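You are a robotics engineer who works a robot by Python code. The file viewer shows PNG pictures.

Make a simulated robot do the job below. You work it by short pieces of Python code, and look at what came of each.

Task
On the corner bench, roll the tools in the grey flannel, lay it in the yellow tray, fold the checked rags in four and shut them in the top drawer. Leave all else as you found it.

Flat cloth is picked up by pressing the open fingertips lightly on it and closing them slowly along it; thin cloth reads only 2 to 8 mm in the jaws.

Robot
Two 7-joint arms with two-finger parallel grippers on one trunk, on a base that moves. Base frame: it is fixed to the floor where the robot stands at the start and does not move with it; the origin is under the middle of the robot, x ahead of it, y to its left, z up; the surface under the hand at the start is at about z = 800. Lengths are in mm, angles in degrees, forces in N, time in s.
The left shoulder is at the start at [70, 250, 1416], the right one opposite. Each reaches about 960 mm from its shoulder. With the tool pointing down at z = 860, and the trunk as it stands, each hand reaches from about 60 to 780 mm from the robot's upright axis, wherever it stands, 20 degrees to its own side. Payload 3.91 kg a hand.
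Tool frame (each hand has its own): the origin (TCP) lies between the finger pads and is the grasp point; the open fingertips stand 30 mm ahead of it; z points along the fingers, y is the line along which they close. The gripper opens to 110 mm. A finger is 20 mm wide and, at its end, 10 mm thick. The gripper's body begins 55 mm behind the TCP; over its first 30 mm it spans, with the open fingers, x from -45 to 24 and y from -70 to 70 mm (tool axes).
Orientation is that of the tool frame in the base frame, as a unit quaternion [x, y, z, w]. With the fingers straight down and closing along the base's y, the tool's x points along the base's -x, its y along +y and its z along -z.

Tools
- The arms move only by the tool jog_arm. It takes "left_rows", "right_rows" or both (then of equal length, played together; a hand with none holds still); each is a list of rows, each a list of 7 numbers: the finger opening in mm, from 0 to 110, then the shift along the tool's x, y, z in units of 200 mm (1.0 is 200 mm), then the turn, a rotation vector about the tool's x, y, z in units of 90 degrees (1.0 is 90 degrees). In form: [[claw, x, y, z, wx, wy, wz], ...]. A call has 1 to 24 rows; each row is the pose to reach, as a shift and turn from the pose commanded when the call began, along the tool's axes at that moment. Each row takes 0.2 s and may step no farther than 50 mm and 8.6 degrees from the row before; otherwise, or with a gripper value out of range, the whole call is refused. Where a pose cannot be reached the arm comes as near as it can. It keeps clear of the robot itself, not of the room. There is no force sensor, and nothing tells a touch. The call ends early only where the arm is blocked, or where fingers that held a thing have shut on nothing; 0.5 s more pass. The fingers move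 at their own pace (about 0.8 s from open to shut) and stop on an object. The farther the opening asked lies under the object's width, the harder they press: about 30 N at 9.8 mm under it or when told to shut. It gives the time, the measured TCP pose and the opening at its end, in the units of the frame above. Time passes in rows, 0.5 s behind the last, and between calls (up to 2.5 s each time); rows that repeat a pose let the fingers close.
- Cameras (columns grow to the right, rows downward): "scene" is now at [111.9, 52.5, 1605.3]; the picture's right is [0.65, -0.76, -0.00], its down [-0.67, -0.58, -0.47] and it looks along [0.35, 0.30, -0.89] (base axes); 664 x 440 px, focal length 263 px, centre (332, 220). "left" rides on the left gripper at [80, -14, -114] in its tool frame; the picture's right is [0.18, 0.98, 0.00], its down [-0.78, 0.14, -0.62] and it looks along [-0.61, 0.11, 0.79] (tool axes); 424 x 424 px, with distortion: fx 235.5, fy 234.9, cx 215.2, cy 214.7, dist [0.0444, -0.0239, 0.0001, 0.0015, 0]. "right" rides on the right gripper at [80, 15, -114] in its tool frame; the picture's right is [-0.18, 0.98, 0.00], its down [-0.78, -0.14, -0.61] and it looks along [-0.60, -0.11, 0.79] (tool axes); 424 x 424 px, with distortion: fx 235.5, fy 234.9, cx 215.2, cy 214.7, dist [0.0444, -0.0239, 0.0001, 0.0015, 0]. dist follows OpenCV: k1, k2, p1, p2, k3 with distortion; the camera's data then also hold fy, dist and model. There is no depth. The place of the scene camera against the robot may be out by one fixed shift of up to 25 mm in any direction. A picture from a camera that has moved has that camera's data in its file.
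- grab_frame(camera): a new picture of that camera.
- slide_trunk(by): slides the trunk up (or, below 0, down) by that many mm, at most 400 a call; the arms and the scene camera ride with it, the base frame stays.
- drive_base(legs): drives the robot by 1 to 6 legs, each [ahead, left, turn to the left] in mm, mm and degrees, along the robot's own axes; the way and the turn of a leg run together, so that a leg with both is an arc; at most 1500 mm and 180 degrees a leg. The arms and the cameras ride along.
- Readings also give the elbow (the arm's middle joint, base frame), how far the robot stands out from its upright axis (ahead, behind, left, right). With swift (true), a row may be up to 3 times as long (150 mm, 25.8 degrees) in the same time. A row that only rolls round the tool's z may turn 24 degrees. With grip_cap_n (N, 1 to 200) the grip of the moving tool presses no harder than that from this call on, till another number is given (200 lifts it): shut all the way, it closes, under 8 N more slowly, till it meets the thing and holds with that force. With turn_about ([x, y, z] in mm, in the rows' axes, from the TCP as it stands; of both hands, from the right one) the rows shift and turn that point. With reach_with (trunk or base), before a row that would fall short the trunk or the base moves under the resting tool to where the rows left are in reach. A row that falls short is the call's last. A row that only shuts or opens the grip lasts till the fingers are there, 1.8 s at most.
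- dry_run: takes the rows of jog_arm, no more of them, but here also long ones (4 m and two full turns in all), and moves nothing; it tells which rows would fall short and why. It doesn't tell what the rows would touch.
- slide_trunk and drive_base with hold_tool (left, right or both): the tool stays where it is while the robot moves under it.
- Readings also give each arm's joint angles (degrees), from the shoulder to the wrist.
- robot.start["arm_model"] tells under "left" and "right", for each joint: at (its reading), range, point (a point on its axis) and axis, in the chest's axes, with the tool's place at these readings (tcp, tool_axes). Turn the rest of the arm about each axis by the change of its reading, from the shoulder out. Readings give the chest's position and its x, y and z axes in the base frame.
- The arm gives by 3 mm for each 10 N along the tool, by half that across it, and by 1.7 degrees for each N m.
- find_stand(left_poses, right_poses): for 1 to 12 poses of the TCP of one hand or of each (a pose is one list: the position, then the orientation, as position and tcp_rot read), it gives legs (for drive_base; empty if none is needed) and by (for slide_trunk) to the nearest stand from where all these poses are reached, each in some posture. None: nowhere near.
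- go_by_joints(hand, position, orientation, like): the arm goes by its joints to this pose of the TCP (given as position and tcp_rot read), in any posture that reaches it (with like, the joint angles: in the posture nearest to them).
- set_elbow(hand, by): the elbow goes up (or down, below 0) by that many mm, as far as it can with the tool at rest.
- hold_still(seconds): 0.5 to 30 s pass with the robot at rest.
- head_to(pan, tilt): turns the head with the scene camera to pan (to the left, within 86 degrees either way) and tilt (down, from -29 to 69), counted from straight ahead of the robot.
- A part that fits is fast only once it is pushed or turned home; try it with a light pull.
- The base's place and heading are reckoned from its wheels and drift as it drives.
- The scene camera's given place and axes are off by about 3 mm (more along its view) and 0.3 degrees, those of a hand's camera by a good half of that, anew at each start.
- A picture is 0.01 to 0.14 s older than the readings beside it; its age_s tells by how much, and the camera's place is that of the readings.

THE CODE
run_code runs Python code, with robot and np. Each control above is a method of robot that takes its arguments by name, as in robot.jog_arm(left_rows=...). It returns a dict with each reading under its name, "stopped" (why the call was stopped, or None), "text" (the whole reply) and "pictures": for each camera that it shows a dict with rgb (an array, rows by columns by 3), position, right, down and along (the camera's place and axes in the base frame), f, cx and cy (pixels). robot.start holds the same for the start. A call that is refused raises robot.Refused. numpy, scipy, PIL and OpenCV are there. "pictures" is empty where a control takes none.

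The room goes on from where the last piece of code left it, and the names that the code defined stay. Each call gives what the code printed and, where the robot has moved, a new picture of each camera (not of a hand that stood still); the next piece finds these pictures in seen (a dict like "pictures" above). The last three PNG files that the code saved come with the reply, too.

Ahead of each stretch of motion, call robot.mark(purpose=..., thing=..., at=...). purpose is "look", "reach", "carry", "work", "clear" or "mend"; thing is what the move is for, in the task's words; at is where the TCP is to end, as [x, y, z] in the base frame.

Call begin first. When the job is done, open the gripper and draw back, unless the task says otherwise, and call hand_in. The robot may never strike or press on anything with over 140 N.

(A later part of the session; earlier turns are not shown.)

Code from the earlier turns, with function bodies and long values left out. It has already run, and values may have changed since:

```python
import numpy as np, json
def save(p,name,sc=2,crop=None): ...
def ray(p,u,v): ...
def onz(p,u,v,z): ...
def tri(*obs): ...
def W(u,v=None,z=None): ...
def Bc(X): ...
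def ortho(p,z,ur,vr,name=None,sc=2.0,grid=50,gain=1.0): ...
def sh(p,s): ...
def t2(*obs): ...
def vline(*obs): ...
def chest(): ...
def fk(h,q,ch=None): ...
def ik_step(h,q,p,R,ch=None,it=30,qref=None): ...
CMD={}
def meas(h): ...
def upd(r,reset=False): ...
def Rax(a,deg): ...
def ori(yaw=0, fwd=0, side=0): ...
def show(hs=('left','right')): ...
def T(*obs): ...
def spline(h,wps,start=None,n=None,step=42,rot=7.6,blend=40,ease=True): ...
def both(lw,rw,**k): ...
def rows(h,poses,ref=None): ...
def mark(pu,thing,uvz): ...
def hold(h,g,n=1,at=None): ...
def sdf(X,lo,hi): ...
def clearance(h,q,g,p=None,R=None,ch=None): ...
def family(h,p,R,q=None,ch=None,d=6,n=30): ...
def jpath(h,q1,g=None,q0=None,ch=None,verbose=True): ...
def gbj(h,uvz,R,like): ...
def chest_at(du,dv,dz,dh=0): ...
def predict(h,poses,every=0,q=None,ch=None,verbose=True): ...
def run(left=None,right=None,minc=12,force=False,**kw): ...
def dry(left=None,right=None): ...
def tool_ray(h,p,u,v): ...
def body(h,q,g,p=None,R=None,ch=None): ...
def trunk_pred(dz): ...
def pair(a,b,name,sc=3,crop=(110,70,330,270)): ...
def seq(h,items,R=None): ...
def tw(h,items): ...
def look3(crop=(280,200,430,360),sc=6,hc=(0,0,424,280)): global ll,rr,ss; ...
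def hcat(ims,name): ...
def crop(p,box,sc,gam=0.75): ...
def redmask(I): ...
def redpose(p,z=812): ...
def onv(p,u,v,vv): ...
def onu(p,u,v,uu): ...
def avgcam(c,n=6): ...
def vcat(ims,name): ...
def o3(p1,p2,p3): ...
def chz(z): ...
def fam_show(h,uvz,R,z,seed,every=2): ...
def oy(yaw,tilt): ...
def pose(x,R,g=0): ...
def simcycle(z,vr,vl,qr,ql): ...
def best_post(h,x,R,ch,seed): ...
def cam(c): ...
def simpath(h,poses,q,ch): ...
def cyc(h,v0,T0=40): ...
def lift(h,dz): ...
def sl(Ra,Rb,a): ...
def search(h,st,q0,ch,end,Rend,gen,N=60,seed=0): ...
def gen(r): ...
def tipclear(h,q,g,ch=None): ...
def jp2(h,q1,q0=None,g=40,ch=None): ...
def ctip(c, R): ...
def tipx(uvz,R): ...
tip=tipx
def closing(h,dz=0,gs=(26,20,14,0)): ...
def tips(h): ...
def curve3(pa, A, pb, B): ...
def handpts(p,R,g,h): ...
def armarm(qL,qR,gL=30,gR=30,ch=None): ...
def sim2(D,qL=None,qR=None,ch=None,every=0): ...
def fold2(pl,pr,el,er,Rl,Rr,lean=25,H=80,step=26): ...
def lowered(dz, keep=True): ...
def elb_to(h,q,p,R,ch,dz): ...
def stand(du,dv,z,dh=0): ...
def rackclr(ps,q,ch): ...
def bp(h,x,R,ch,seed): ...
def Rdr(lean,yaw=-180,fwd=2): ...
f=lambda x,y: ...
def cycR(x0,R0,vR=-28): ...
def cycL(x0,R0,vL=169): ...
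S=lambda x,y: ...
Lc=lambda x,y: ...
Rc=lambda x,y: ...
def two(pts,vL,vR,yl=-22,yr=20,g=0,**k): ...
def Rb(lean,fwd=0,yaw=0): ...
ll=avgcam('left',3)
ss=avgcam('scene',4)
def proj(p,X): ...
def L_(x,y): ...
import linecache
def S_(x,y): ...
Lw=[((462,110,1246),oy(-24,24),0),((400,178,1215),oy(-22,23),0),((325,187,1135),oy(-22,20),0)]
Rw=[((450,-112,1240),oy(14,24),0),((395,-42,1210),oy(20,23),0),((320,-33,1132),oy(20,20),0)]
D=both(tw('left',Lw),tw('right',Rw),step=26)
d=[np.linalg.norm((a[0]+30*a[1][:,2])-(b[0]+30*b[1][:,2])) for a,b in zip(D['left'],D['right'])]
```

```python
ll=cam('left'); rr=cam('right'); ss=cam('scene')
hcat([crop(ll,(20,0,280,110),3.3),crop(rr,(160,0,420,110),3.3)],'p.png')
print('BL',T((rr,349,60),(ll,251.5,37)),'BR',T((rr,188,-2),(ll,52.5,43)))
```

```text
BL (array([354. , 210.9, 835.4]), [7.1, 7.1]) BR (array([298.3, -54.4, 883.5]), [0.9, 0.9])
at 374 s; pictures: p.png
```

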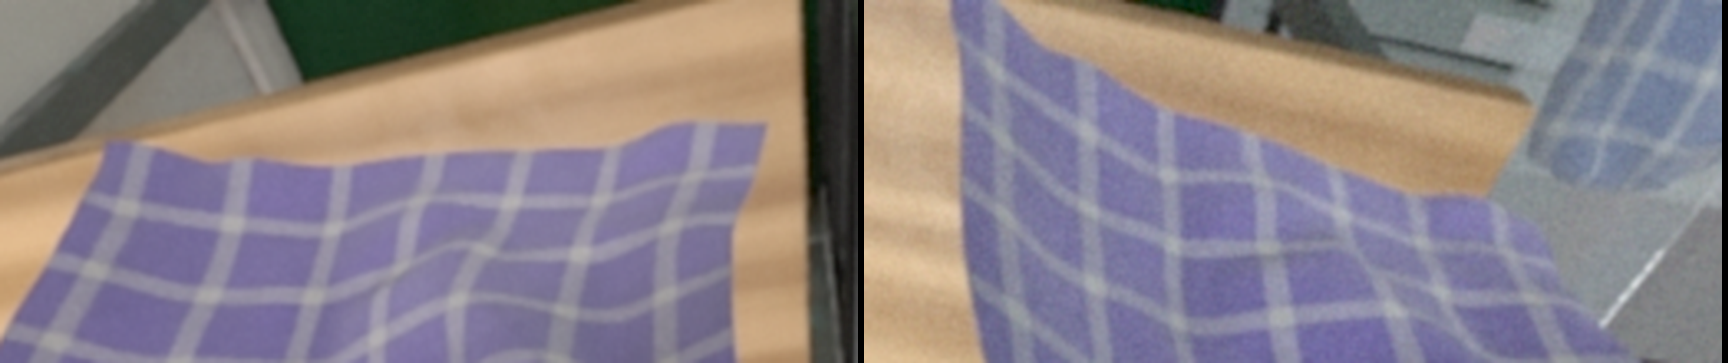

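```python
print('BL',T((rr,364.5,68.5),(ll,251.8,37)))
for (xl,yl),(xr,yr) in (((432,157),(1252,133)),((340,167),(1165,108)),((245,160),(1086,60)),((612,148),(1418,196)),((524,152),(1336,168))):
    print(T((ll,20+xl/3.3-.5,yl/3.3-.5),(rr,160+(xr-864)/3.3-.5,yr/3.3-.5)))
```

```text
BL (array([341.3, 212.2, 878.8]), [3.4, 3.4])
(array([330.8,  71. , 866. ]), [3.9, 3.9])
(array([326.1,  30.9, 869.7]), [3.5, 3.5])
(array([314. ,  -5.1, 876.1]), [3.5, 3.5])
(array([338.5, 149.9, 876. ]), [3.6, 3.6])
(array([336. , 111.6, 868.7]), [3.3, 3.3])
at 374 s; pictures: none, as the robot has not moved
```

```python
D=two([(345,1092,21,4),(445,1014,27),(533,931,32)],180,-41,step=24)
sim2(D)
mark('work','purple checked rag',(518,-46,956))
r=run(force=True,**D)
sa=avgcam('scene',6); ortho(sa,801,(300,620),(-130,260),'o1.png',3)
look3((270,170,430,330),6,(0,0,424,300))
```

```text
14 rows; arm-arm (105.8, 'body', 'box', 0) | L [(17, 6), (31.8, 'wrist', 'shelf', 12), 0] [ 58.  28. -76.  78.  39. -60.  49.] | R [(15, 6), (38.7, 'wrist', 'shelf', 12), 0] [ 52.  12. -51.  58.  46. -59.  -4.]
 pred left 14 rows; worst (33.5, 'wrist', 'shelf', 12) ikerr 0 jmargin (16, 6) j2min 28 elb v 545..578 end elb [ 251.   544.7 1175.7] q [ 58.  28. -76.  79.  39. -61.  50.]
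 pred right 14 rows; worst (40.0, 'wrist', 'shelf', 12) ikerr 0 jmargin (15, 6) j2min 13 elb v -282..-179 end elb [  62.3 -178.6 1127.3] q [ 52.  13. -51.  59.  46. -59.  -3.]
dry: every row is in reach
left tcp [522.2 185.3 960. ] err [-1.  -0.7  0.6] w 2.6 elb [ 250.   547.3 1175. ] q [ 58.3  28.3 -75.7  79.8  38.4 -61.   50.2]
right tcp [517.3 -46.5 957.5] err [-0.7 -0.   1.1] w 1.9 elb [  60.5 -176.  1126.9] q [ 51.6  13.  -50.7  59.5  45.7 -59.5  -3.5]
chest [-221.2  237.7 1360.5] t 377.7 stopped None
at 378 s; pictures: scene, right, left, o1.png, p.png, s0.png
```

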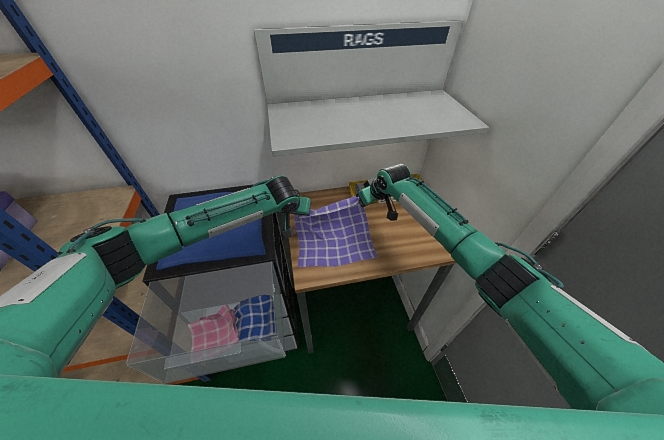

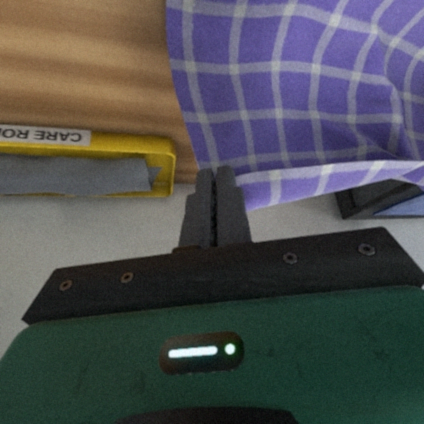

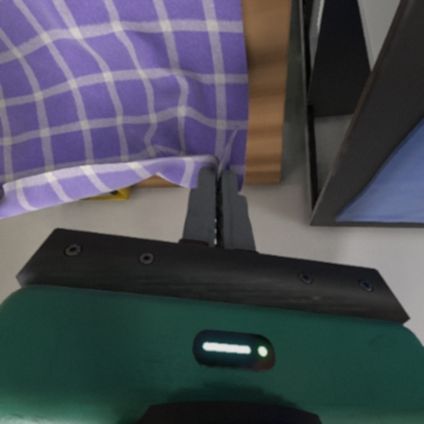

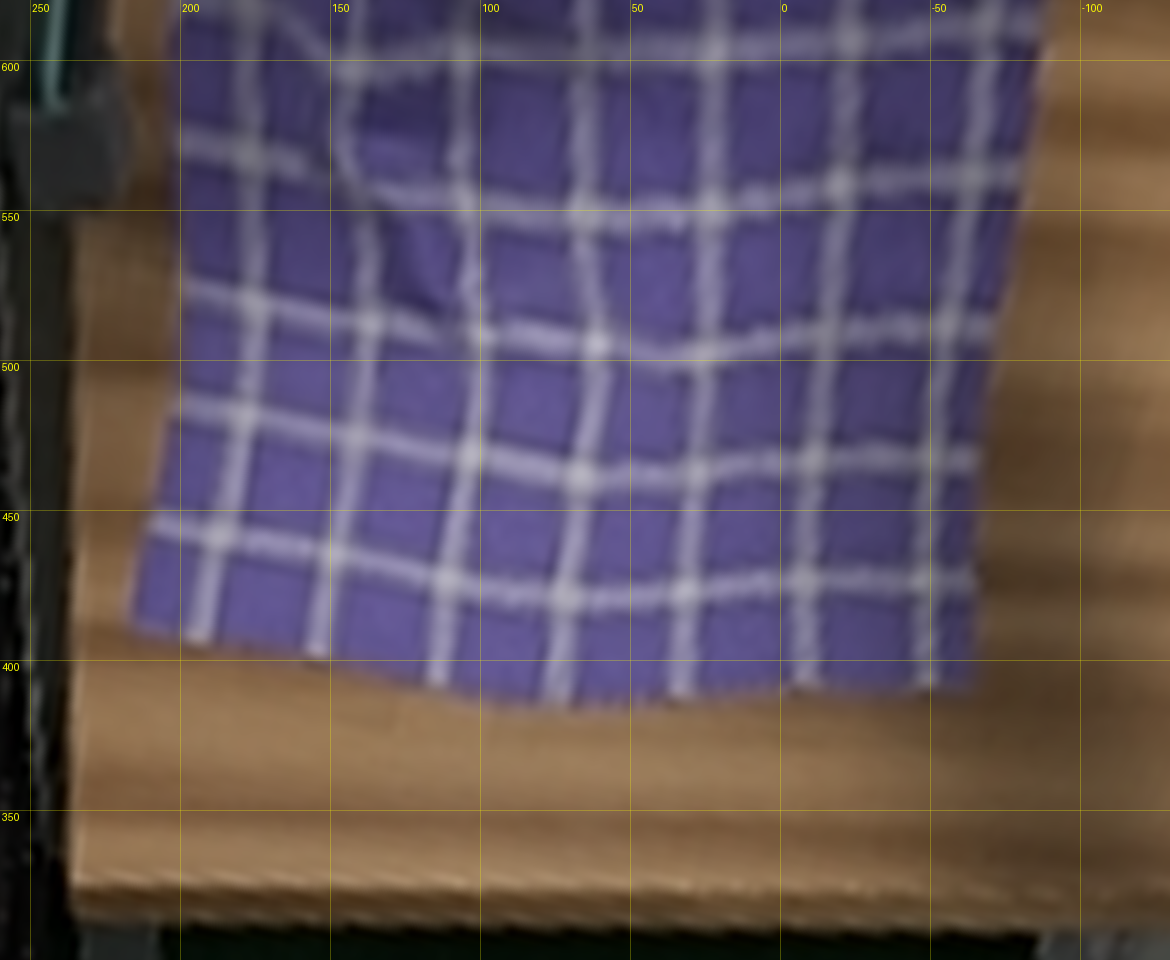

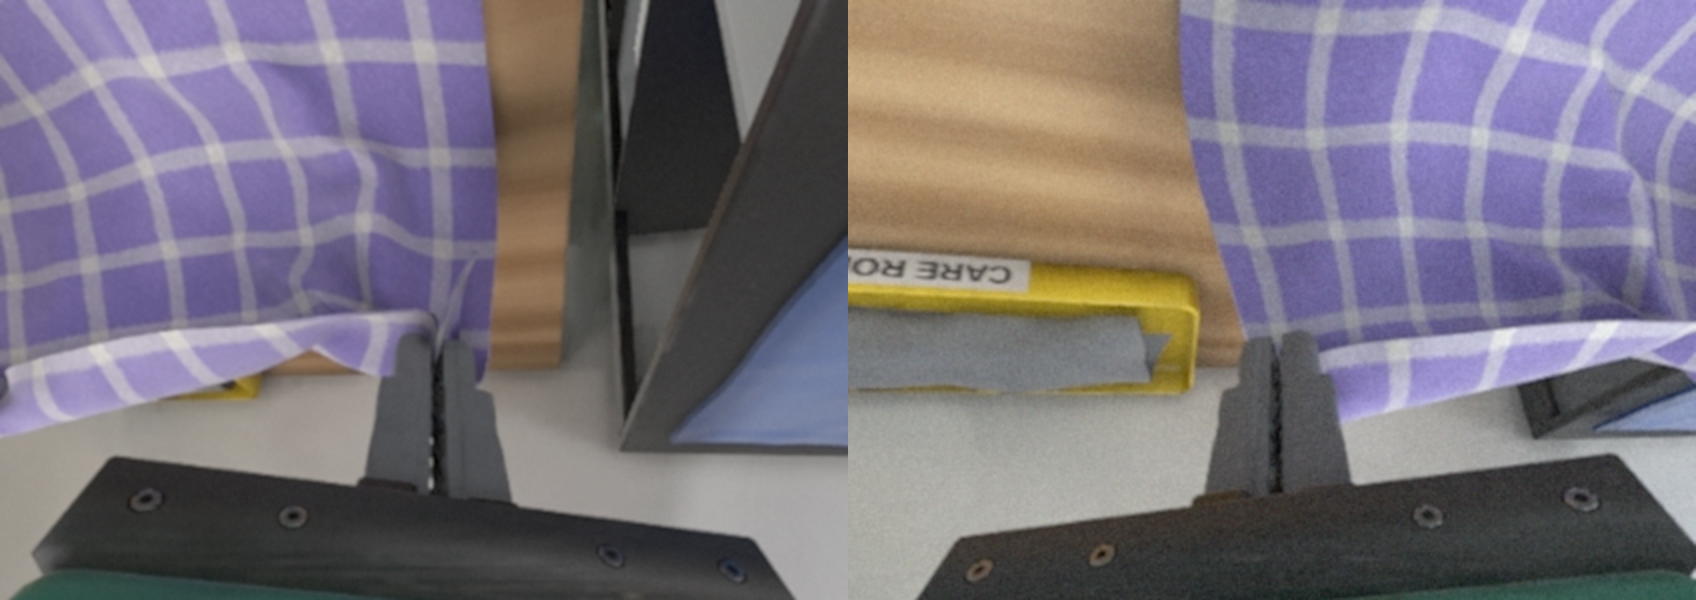

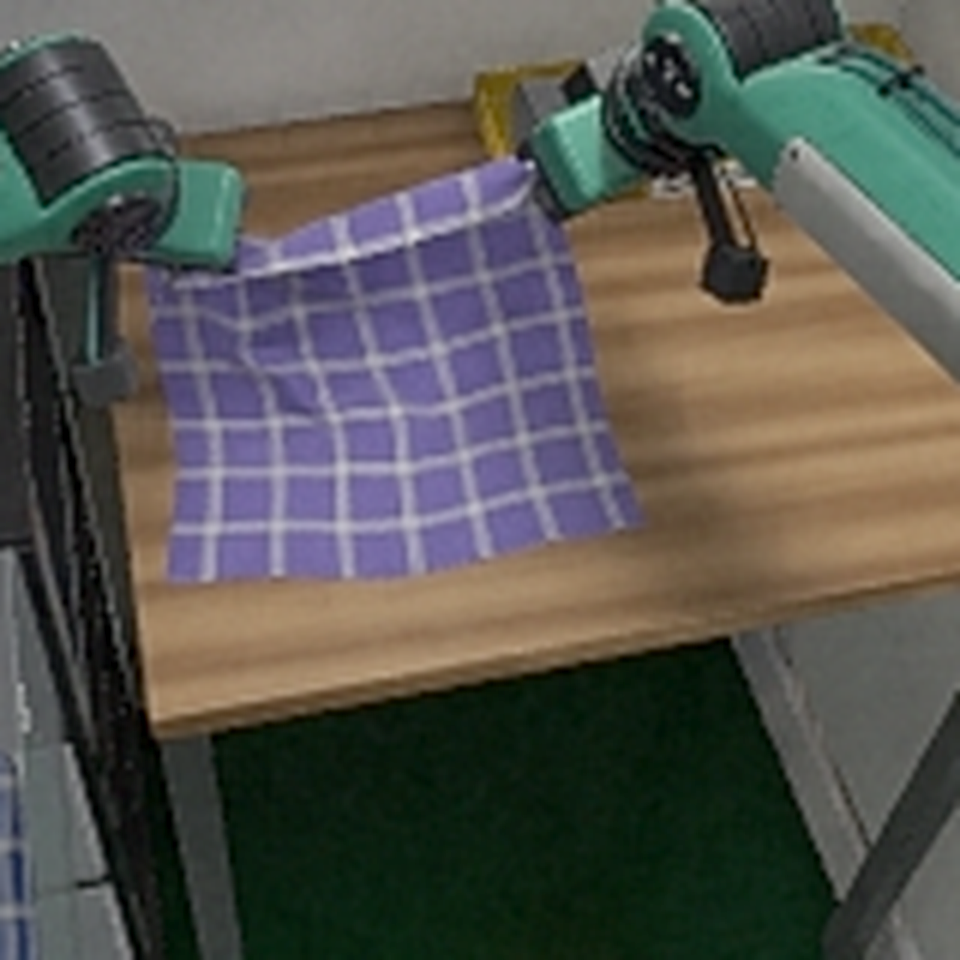

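```python
RLe=oy(-15,20); RRe=oy(14,19)
L=[((528,181,914),oy(-21,30),0),((494,182,902),oy(-19,27),0),((450,183,868),oy(-17,24),0),((426,183,828),RLe,0),((418,183,814),RLe,0)]
R=[((524,-40,906),oy(20,30),0),((482,-39,890),oy(18,27),0),((428,-38,852),oy(16,23),0),((400,-37,818),RRe,0),((392,-37,808),RRe,0)]
D=both(tw('left',L),tw('right',R),step=24)
print(np.round([np.linalg.norm((a[0]+30*a[1][:,2]+W((-5,6,-3))-W((0,0,0)))-(b[0]+30*b[1][:,2])) for a,b in zip(D['left'],D['right'])]))
sim2(D)
mark('work','purple checked rag',tip(L[-1][0],RLe))
run(force=True,**D)
ll=avgcam('left'); rr=avgcam('right'); ss=avgcam('scene'); pair(ll,rr,'p.png',2,(0,0,424,260))
hcat([ortho(ll,803,(340,560),(40,250),sc=3.5,grid=20),ortho(rr,800.5,(340,560),(-110,100),sc=3.5,grid=20)],'b.png')
ortho(ss,806,(340,600),(-110,240),'o.png',sc=3,grid=20,gain=1.2)
```

```text
[227. 227. 227. 227. 227. 227. 227. 227. 227.]
9 rows; arm-arm (105.9, 'box', 'body', 7) | L [(41, 2), (30.8, 'body', 'cabR', 7), 0] [ 48.  26. -79.  81.  36. -66.  62.] | R [(27, 2), (48.1, 'wrist', 'shelf', 0), 0] [ 38.  19. -55.  72.  37. -66.  12.]
 pred left 9 rows; worst (30.8, 'body', 'cabR', 7) ikerr 0 jmargin (47, 6) j2min 26 elb v 536..547 end elb [ 216.4  536.4 1118.3] q [ 48.  26. -79.  82.  36. -67.  63.]
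 pred right 9 rows; worst (48.9, 'wrist', 'shelf', 0) ikerr 0 jmargin (36, 2) j2min 13 elb v -201..-175 end elb [ -18.5 -200.2 1065.1] q [ 38.  19. -55.  73.  37. -66.  12.]
dry: every row is in reach
left tcp [407.1 185.1 842.2] err [-1.  -0.5  0. ] w 2.6 elb [ 213.8  539.1 1116.1] q [ 48.   25.7 -78.7  82.1  35.3 -66.7  62.4]
right tcp [382.  -39.9 837.2] err [-0.5 -0.6  0.8] w 1.9 elb [ -19.4 -199.9 1067.1] q [ 38.2  19.6 -55.7  73.3  37.2 -66.1  12.7]
chest [-222.1  237.4 1359.9] t 380.2 stopped None
at 380 s; pictures: scene, right, left, p.png, b.png, o.png
```

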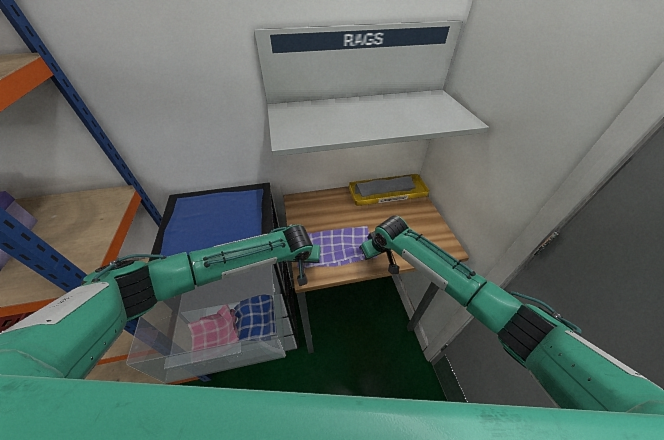

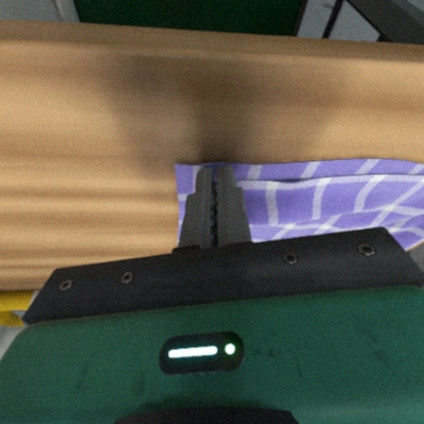

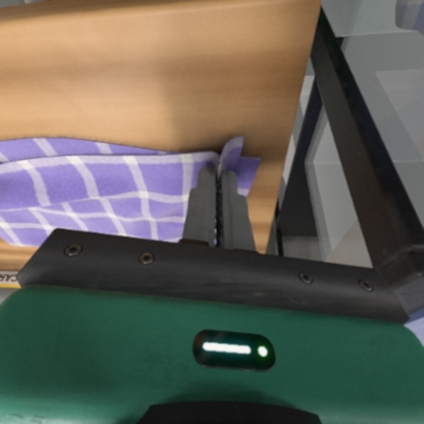

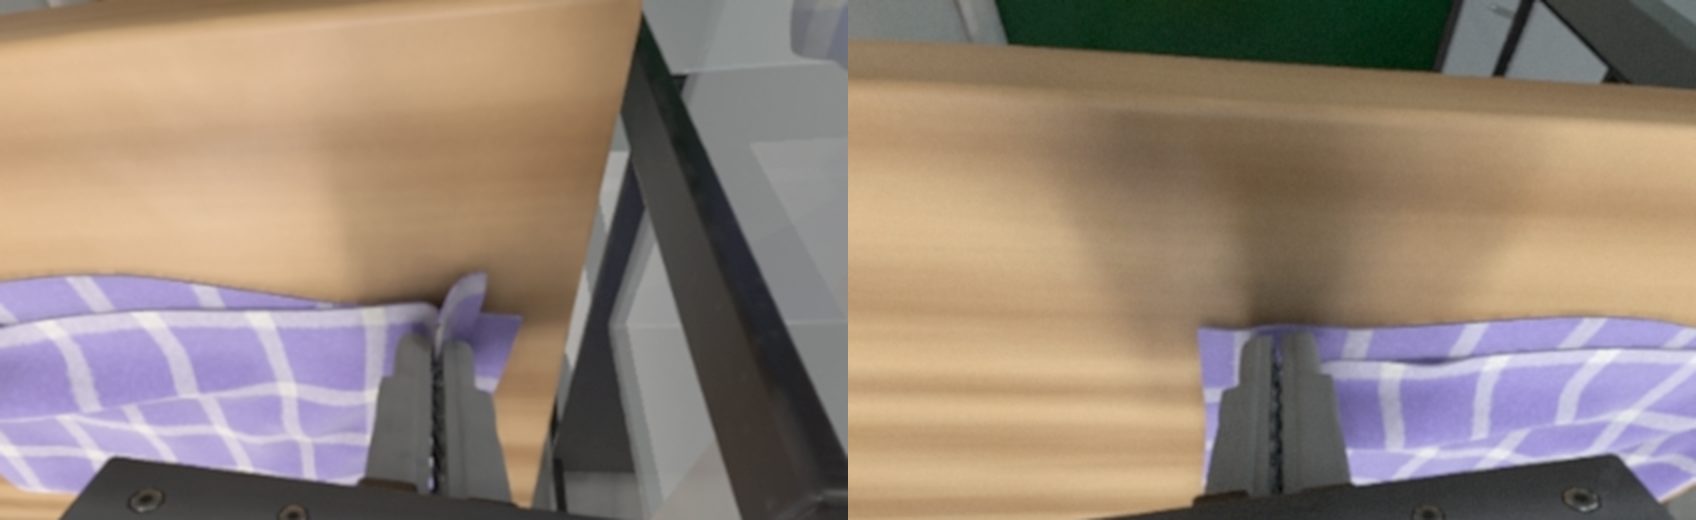

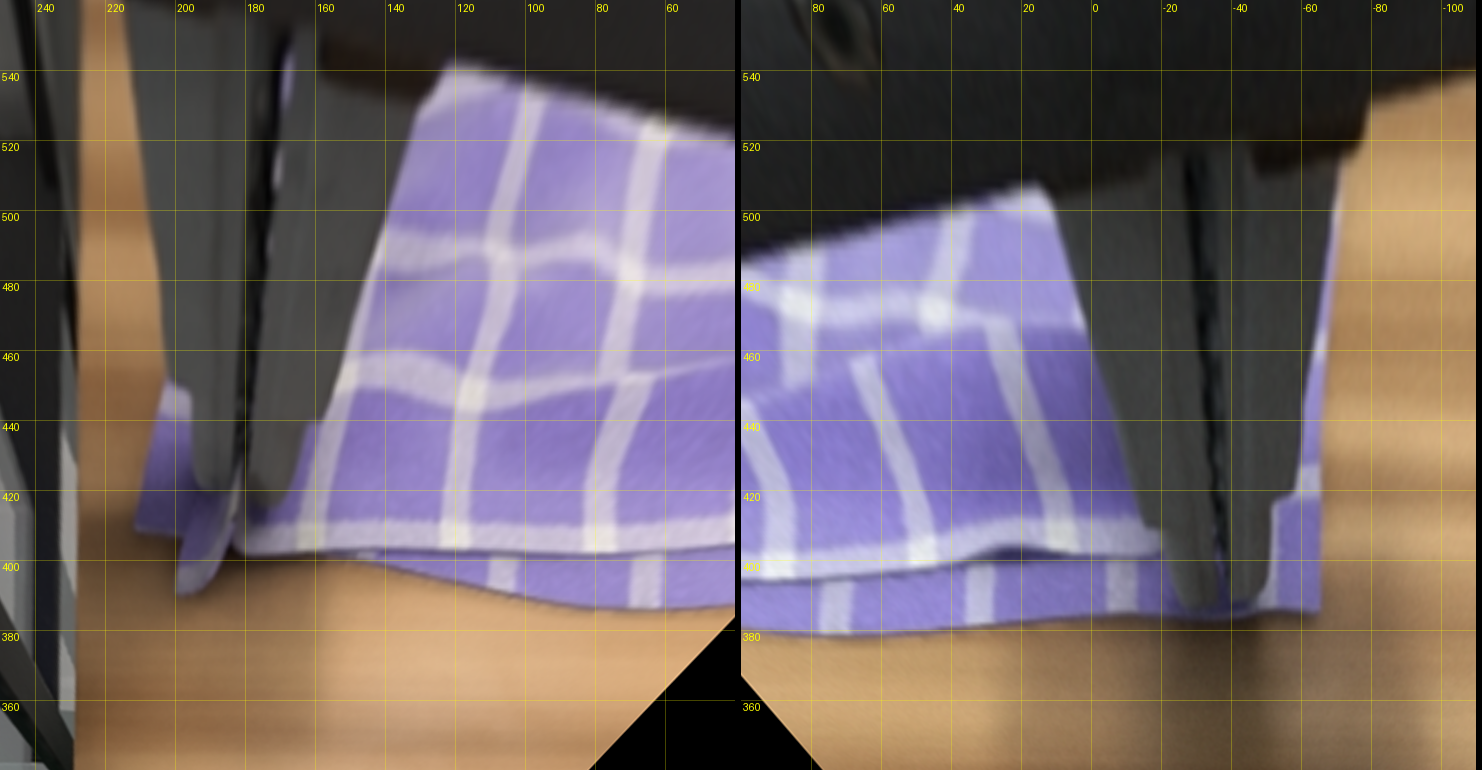

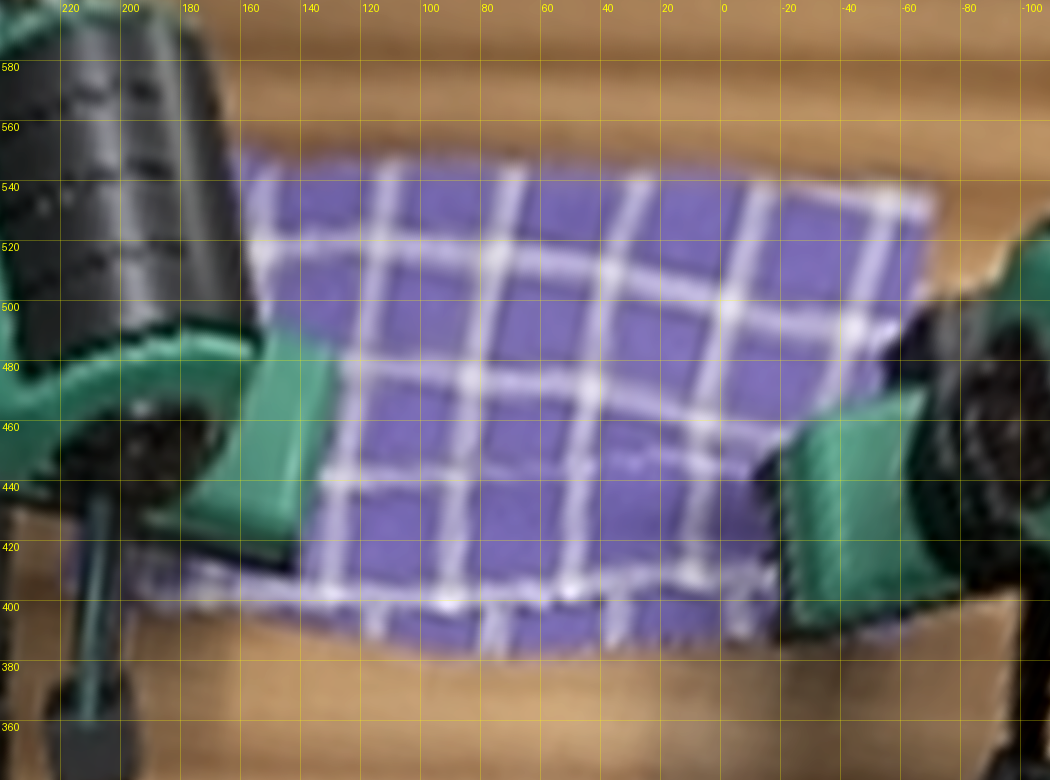

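```python
xl=np.array((415,168,811.)); xr=np.array((376,-53,806.5))
L=[pose((416.5,175,813),RLe,0),pose(xl,RLe,0),pose(xl,RLe,16),pose(xl+(0,5,1),RLe,30)]
R=[pose((384,-45,807.5),RRe,0),pose(xr,RRe,0),pose(xr,RRe,16),pose(xr+(-2,-4,1),RRe,28)]
Rm=oy(-5,8)
L2=spline('left',tw('left',[((410,176,848),RLe,34),((435,115,870),oy(-10,14),42),((462,66,862),Rm,47)]),start=L[-1],step=34)
R2=spline('right',tw('right',[((366,-66,845),RRe,32),((345,-115,900),oy(16,25),32)]),start=R[-1],step=36)
D=dict(left=L+L2,right=R+R2); sim2(D)
mark('clear','purple checked rag',tip((462,66,862),Rm))
run(force=True,**D)
ll=avgcam('left'); rr=avgcam('right'); ss=avgcam('scene'); pair(ll,rr,'p.png',2,(0,0,424,260))
hcat([ortho(ll,805,(340,590),(-100,240),sc=2.5,grid=20),ortho(ss,804,(340,590),(-100,240),sc=2.5,grid=20,gain=1.2)],'b.png')
```

```text
10 rows; arm-arm (95.5, 'cam', 'box', 9) | L [(19, 2), (40.3, 'body', 'cab', 0), 0] [ 58.   4. -73.  51.  49. -76.  57.] | R [(35, 2), (33.4, 'upper', 'wallR', 8), 0] [ 36.  35. -50.  93.  44. -68.  11.]
 pred left 10 rows; worst (40.3, 'body', 'cab', 0) ikerr 0 jmargin (27, 2) j2min 4 elb v 378..535 end elb [ 239.   378.2 1152.2] q [ 58.   4. -73.  52.  49. -76.  58.]
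 pred right 9 rows; worst (31.6, 'upper', 'wallR', 8) ikerr 0 jmargin (44, 2) j2min 21 elb v -290..-209 end elb [ -86.3 -290.4 1094.6] q [ 35.  36. -50.  94.  44. -68.  11.]
dry: every row is in reach
left tcp [456.7  65.2 891.7] err [-1.1 -1.1 -0. ] w 45.4 elb [ 236.6  378.7 1150.9] q [ 57.5   3.7 -72.4  52.   48.6 -76.9  57.2]
right tcp [ 331.7 -119.5  927.8] err [-1.1 -1.   0.6] w 31.7 elb [ -88.1 -290.5 1098.1] q [ 35.5  36.3 -50.3  94.2  44.1 -68.1  11.2]
chest [-221.9  236.5 1360.6] t 383.1 stopped None
at 383 s; pictures: scene, right, left, p.png, b.png
```

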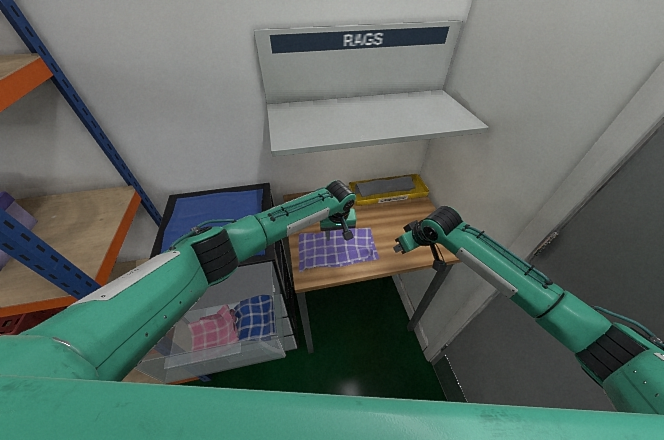

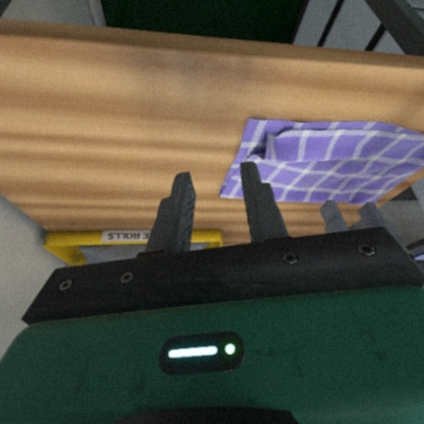

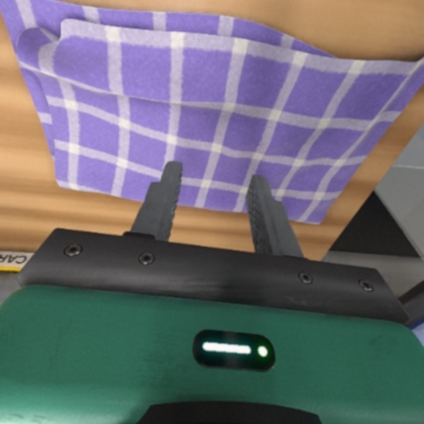

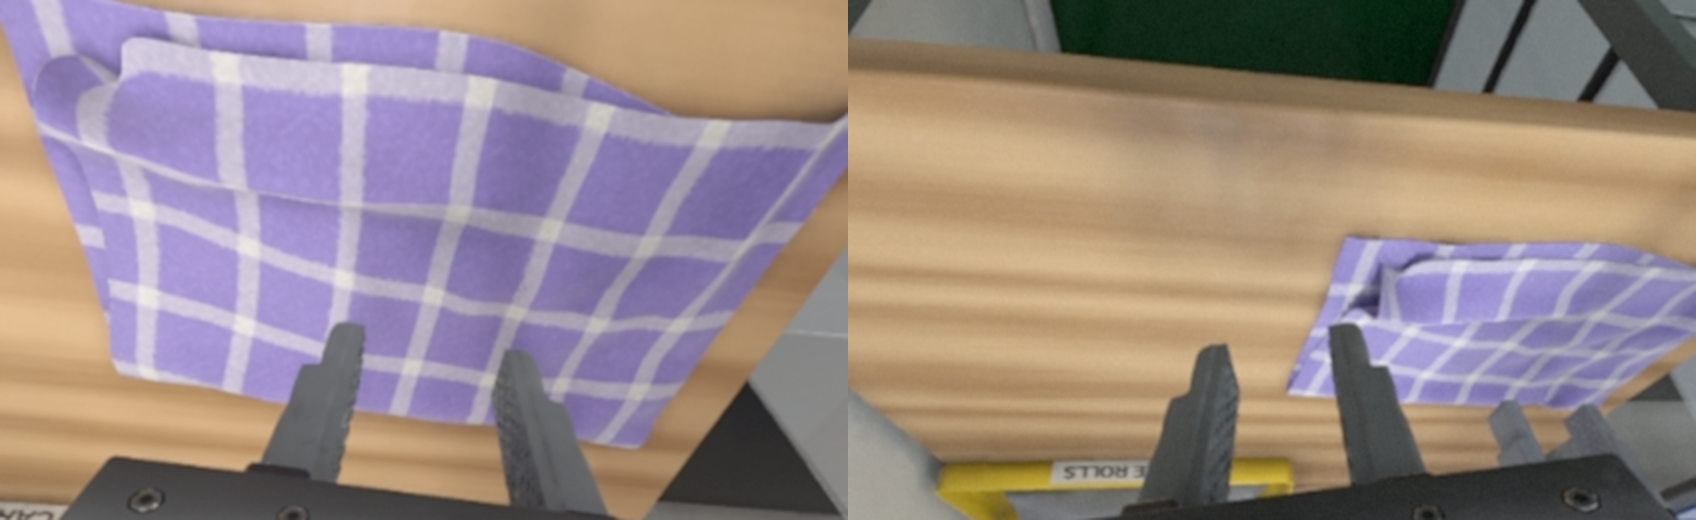

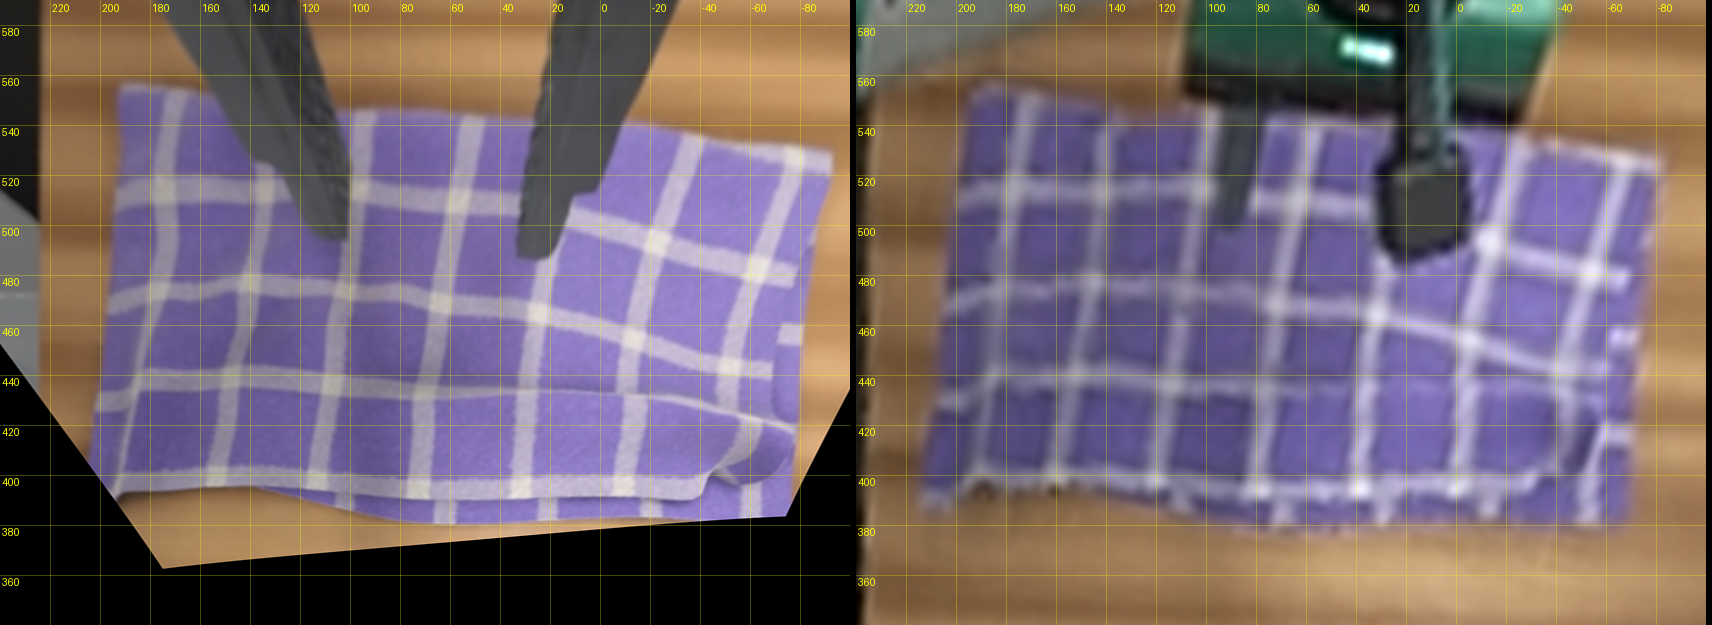

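```python
hcat([crop(ll,(0,0,120,110),7,0.9),crop(rr,(225,100,325,190),8.55,0.9)],'a.png')
```

```text
at 383 s; pictures: a.png
```

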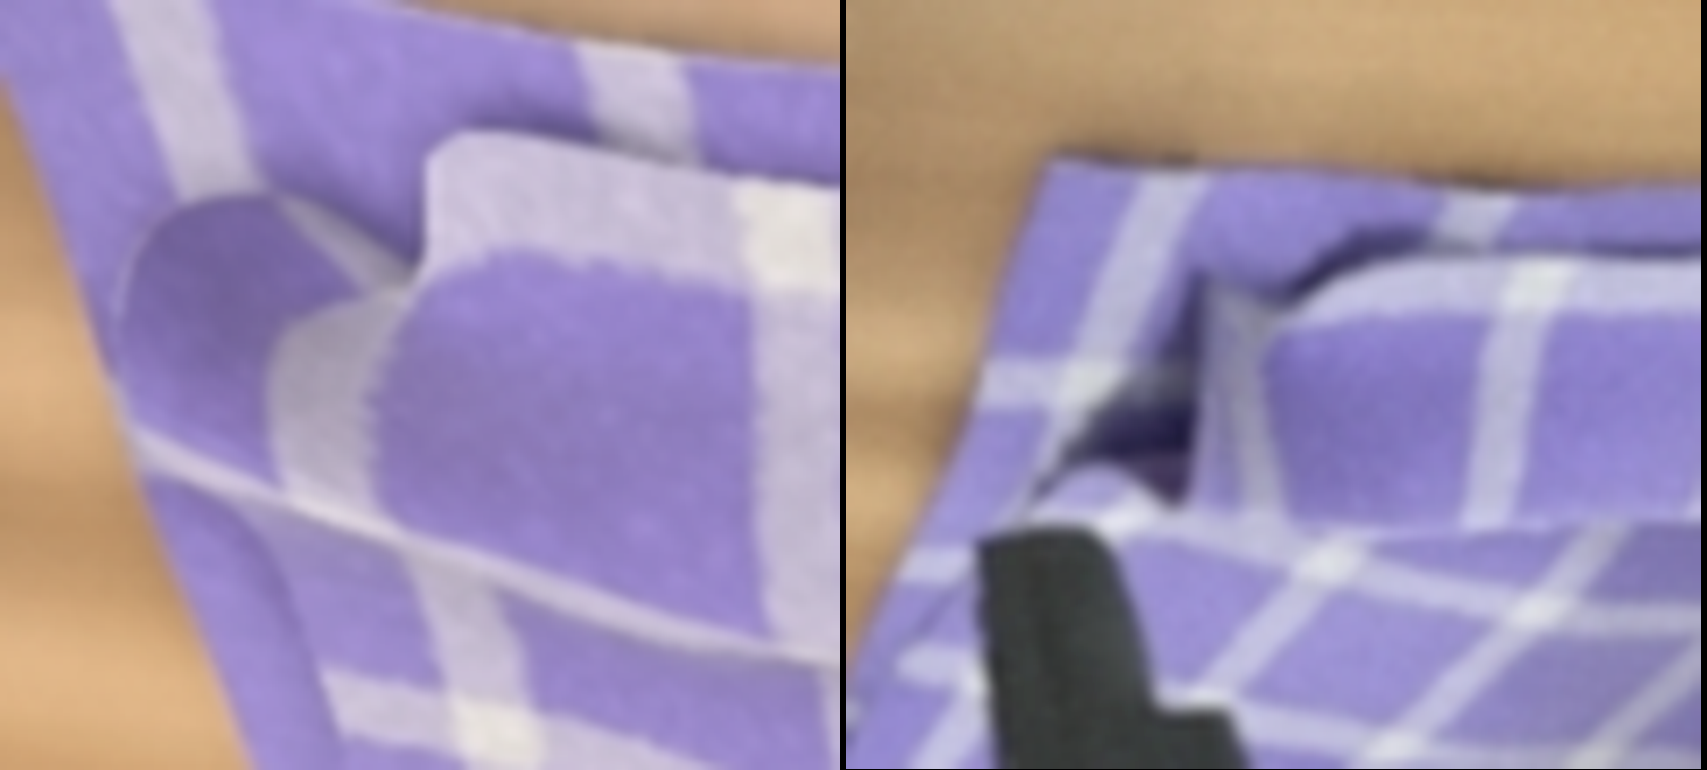

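```python
Rm2=oy(-6,4.5); cm2=np.array((456.5,65,797.4)); pm2=ctip(cm2,Rm2); print(pm2)
mark('reach','purple checked rag',tip(pm2,Rm2))
L=[pose(pm2+(-2,1,44),oy(-5.5,6.5),48),pose(pm2+(0,0,24),Rm2,48),pose(pm2+(0,0,10),Rm2,48),pose(pm2,Rm2,48)]
run(left=L,force=True)
a=crop(cam('left'),(100,20,330,240),3.5,1.0)
e=Bc(meas('left')[0]-CMD['left'][0])[2]
if 4<e<8:
    mark('work','purple checked rag',tip(pm2+(-60,30,180),Rm2))
    run(left=closing('left',0,(40,32,24,16))+[pose(pm2+(0,0,0.4),Rm2,0),pose(pm2+(0,0,1.0),Rm2,0),pose(pm2+(0,0,3),Rm2,0),pose(pm2+(0,0,5.5),Rm2,0)],grip_cap_n=30,force=True)
hcat([a,crop(cam('left'),(100,20,330,240),3.5,1.0)],'a.png'); crop(cam('right'),(200,60,424,240),4,1.0).save('b.png')
```

```text
[466.4  64.  798.2]
 pred left 4 rows; worst (76.1, 'wrist', 'shelf', 0) ikerr 0 jmargin (19, 2) j2min -4 elb v 328..363 end elb [ 217.6  328.4 1144.6] q [ 56.  -4. -72.  33.  51. -69.  47.]
dry: every row is in reach
left tcp [464.1  61.3 834.1] err [ 0.  -2.9  6. ] w 47.4 elb [ 216.5  328.5 1146. ] q [ 56.4  -4.  -70.5  32.6  50.7 -69.5  46.4]
chest [-223.9  236.7 1360.8] t 384.5 stopped None
 pred left 8 rows; worst (81.0, 'body', 'bench', 0) ikerr 0 jmargin (19, 2) j2min -4 elb v 325..329 end elb [ 216.7  329.3 1146.1] q [ 56.  -3. -71.  33.  51. -70.  47.]
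dry: every row is in reach
left tcp [464.5  60.9 834.3] err [ 0.4 -3.3  0.7] w 9.6 elb [ 217.3  331.6 1145. ] q [ 56.3  -3.6 -70.3  33.5  50.5 -69.9  46.5]
chest [-222.2  235.7 1360.3] t 386.6 stopped None
at 387 s; pictures: scene, left, a.png, b.png
```

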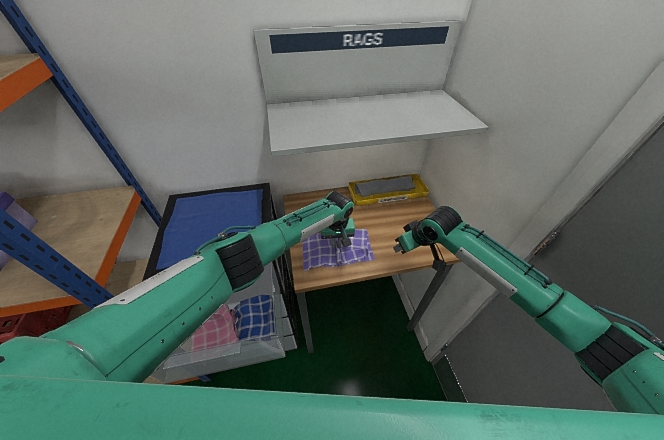

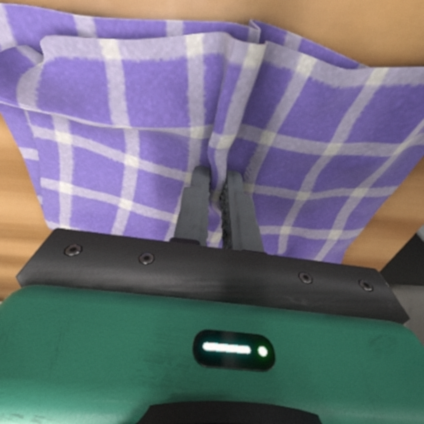

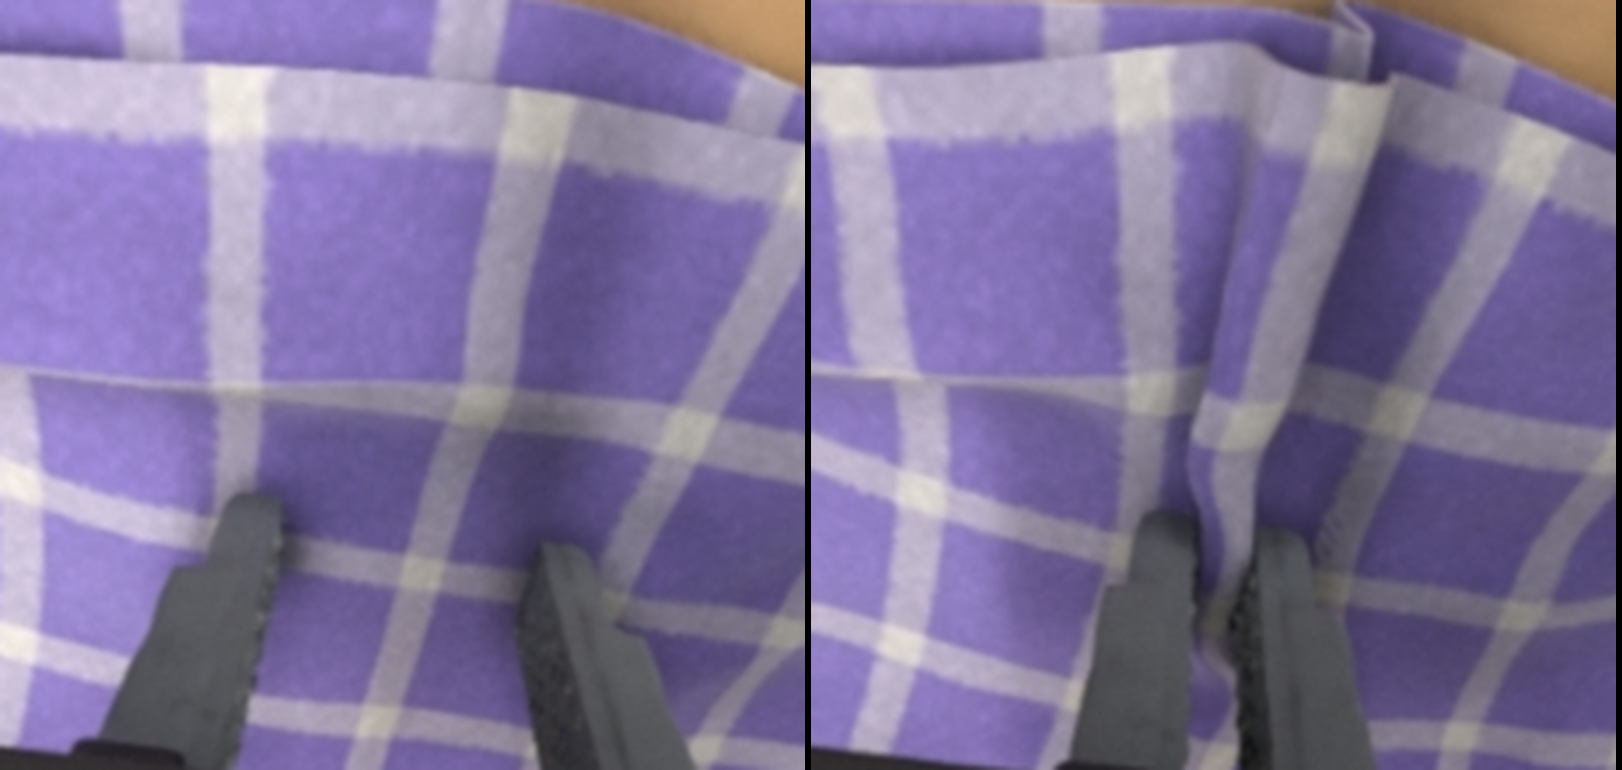

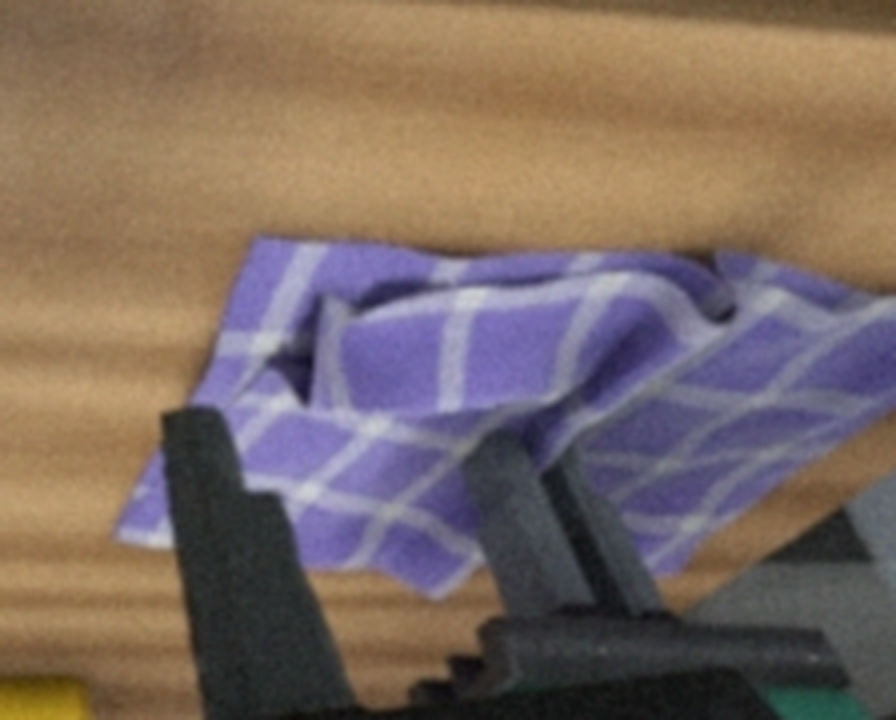

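```python
g=robot.grab_frame(camera='left'); print({k:v for k,v in g.items() if 'width' in k})
ll=avgcam('left',4); crop(ll,(170,120,280,260),8,0.75).save('a.png')
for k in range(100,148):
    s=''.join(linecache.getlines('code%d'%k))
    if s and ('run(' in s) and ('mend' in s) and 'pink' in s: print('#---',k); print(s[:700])
```

```text
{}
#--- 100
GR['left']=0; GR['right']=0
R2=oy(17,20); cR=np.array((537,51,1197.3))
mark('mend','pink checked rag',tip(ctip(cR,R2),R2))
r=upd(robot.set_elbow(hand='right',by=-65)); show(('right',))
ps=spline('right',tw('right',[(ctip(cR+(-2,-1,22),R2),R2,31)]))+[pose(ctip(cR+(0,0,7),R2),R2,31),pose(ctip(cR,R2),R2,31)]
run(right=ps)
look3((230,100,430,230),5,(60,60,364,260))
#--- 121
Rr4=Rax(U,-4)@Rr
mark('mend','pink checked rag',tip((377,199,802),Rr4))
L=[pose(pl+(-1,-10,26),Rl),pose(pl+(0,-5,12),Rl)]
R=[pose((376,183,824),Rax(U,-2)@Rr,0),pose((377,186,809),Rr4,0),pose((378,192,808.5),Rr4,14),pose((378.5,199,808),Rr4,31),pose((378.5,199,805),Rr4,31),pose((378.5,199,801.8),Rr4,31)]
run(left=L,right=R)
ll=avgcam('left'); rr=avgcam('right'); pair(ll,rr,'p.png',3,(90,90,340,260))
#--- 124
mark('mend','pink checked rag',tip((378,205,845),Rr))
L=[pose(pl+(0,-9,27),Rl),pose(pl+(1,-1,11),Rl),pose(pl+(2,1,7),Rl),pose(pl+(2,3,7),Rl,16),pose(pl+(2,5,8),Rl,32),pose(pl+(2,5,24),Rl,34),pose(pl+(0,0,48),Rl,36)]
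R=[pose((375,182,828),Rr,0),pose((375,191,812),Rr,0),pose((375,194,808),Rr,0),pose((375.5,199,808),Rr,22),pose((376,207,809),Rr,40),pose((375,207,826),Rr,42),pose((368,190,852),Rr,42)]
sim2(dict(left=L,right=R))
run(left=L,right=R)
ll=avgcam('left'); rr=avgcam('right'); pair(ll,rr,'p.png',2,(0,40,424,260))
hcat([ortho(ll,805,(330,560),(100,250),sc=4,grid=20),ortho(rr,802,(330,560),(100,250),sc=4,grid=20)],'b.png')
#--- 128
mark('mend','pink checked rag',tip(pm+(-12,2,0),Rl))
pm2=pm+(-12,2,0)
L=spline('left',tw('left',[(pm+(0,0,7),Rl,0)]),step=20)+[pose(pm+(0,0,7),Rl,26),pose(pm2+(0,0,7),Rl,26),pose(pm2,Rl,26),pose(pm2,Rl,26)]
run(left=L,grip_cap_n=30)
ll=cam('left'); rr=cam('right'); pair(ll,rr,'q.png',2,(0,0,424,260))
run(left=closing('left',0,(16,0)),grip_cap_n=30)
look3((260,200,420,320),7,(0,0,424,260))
at 387 s; pictures: a.png
```

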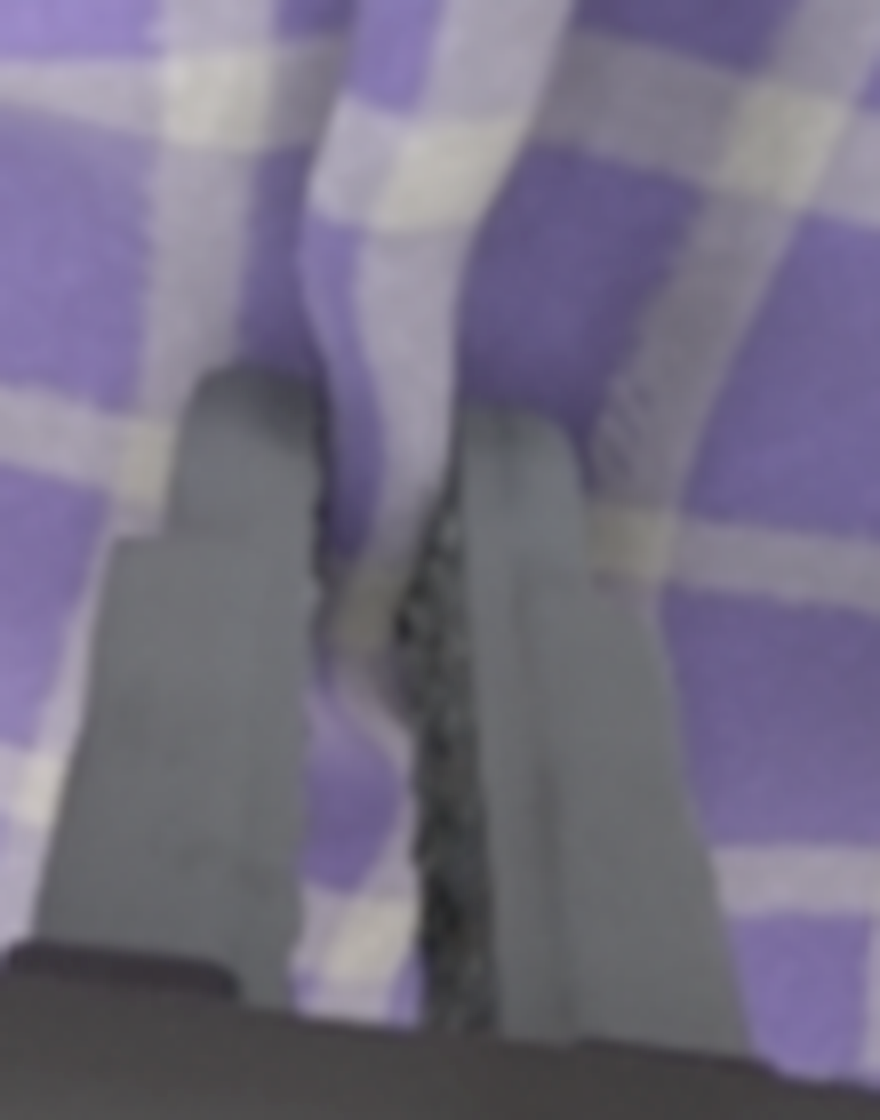

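```python
mark('mend','purple checked rag',tip(pm2+(-11,2,5),Rm2))
pm3=pm2+(-11,3,0)
L=[pose(pm2+(0,0,7.5),Rm2,22),pose(pm3+(0,0,7.5),Rm2,22),pose(pm3+(0,0,1.5),Rm2,22)]
run(left=L,force=True)
a=crop(cam('left'),(100,20,330,240),3.5,1.0)
run(left=[pose(pm3+(0,0,1.5),Rm2,14),pose(pm3+(0,0,1.5),Rm2,0),pose(pm3+(0,0,3.5),Rm2,0),pose(pm3+(0,0,5.5),Rm2,0)],grip_cap_n=30,force=True)
hcat([a,crop(cam('left'),(100,20,330,240),3.5,1.0)],'a.png'); crop(cam('right'),(200,60,424,240),4,1.0).save('b.png')
```

```text
pred left 3 rows; worst (82.5, 'body', 'bench', 2) ikerr 0 jmargin (20, 2) j2min -3 elb v 334..349 end elb [ 218.   345.5 1135.8] q [ 55.  -1. -71.  39.  50. -71.  50.]
dry: every row is in reach
left tcp [452.7  65.1 834.1] err [-0.3 -2.1  4.5] w 21.8 elb [ 221.4  348.2 1141.1] q [ 55.9  -1.1 -73.5  39.   51.7 -70.5  50.5]
chest [-223.4  236.5 1360.1] t 387.6 stopped None
 pred left 4 rows; worst (82.5, 'body', 'bench', 0) ikerr 0 jmargin (22, 2) j2min -1 elb v 344..346 end elb [ 221.   346.4 1141.5] q [ 56.  -1. -73.  39.  52. -71.  50.]
dry: every row is in reach
left tcp [452.1  64.7 834.3] err [-1.  -2.5  0.7] w 9.9 elb [ 222.2  352.1 1140.1] q [ 55.7  -0.6 -73.5  40.1  51.6 -70.8  50.9]
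chest [-222.1  235.8 1359.7] t 388.9 stopped None
at 389 s; pictures: scene, left, a.png, b.png
```

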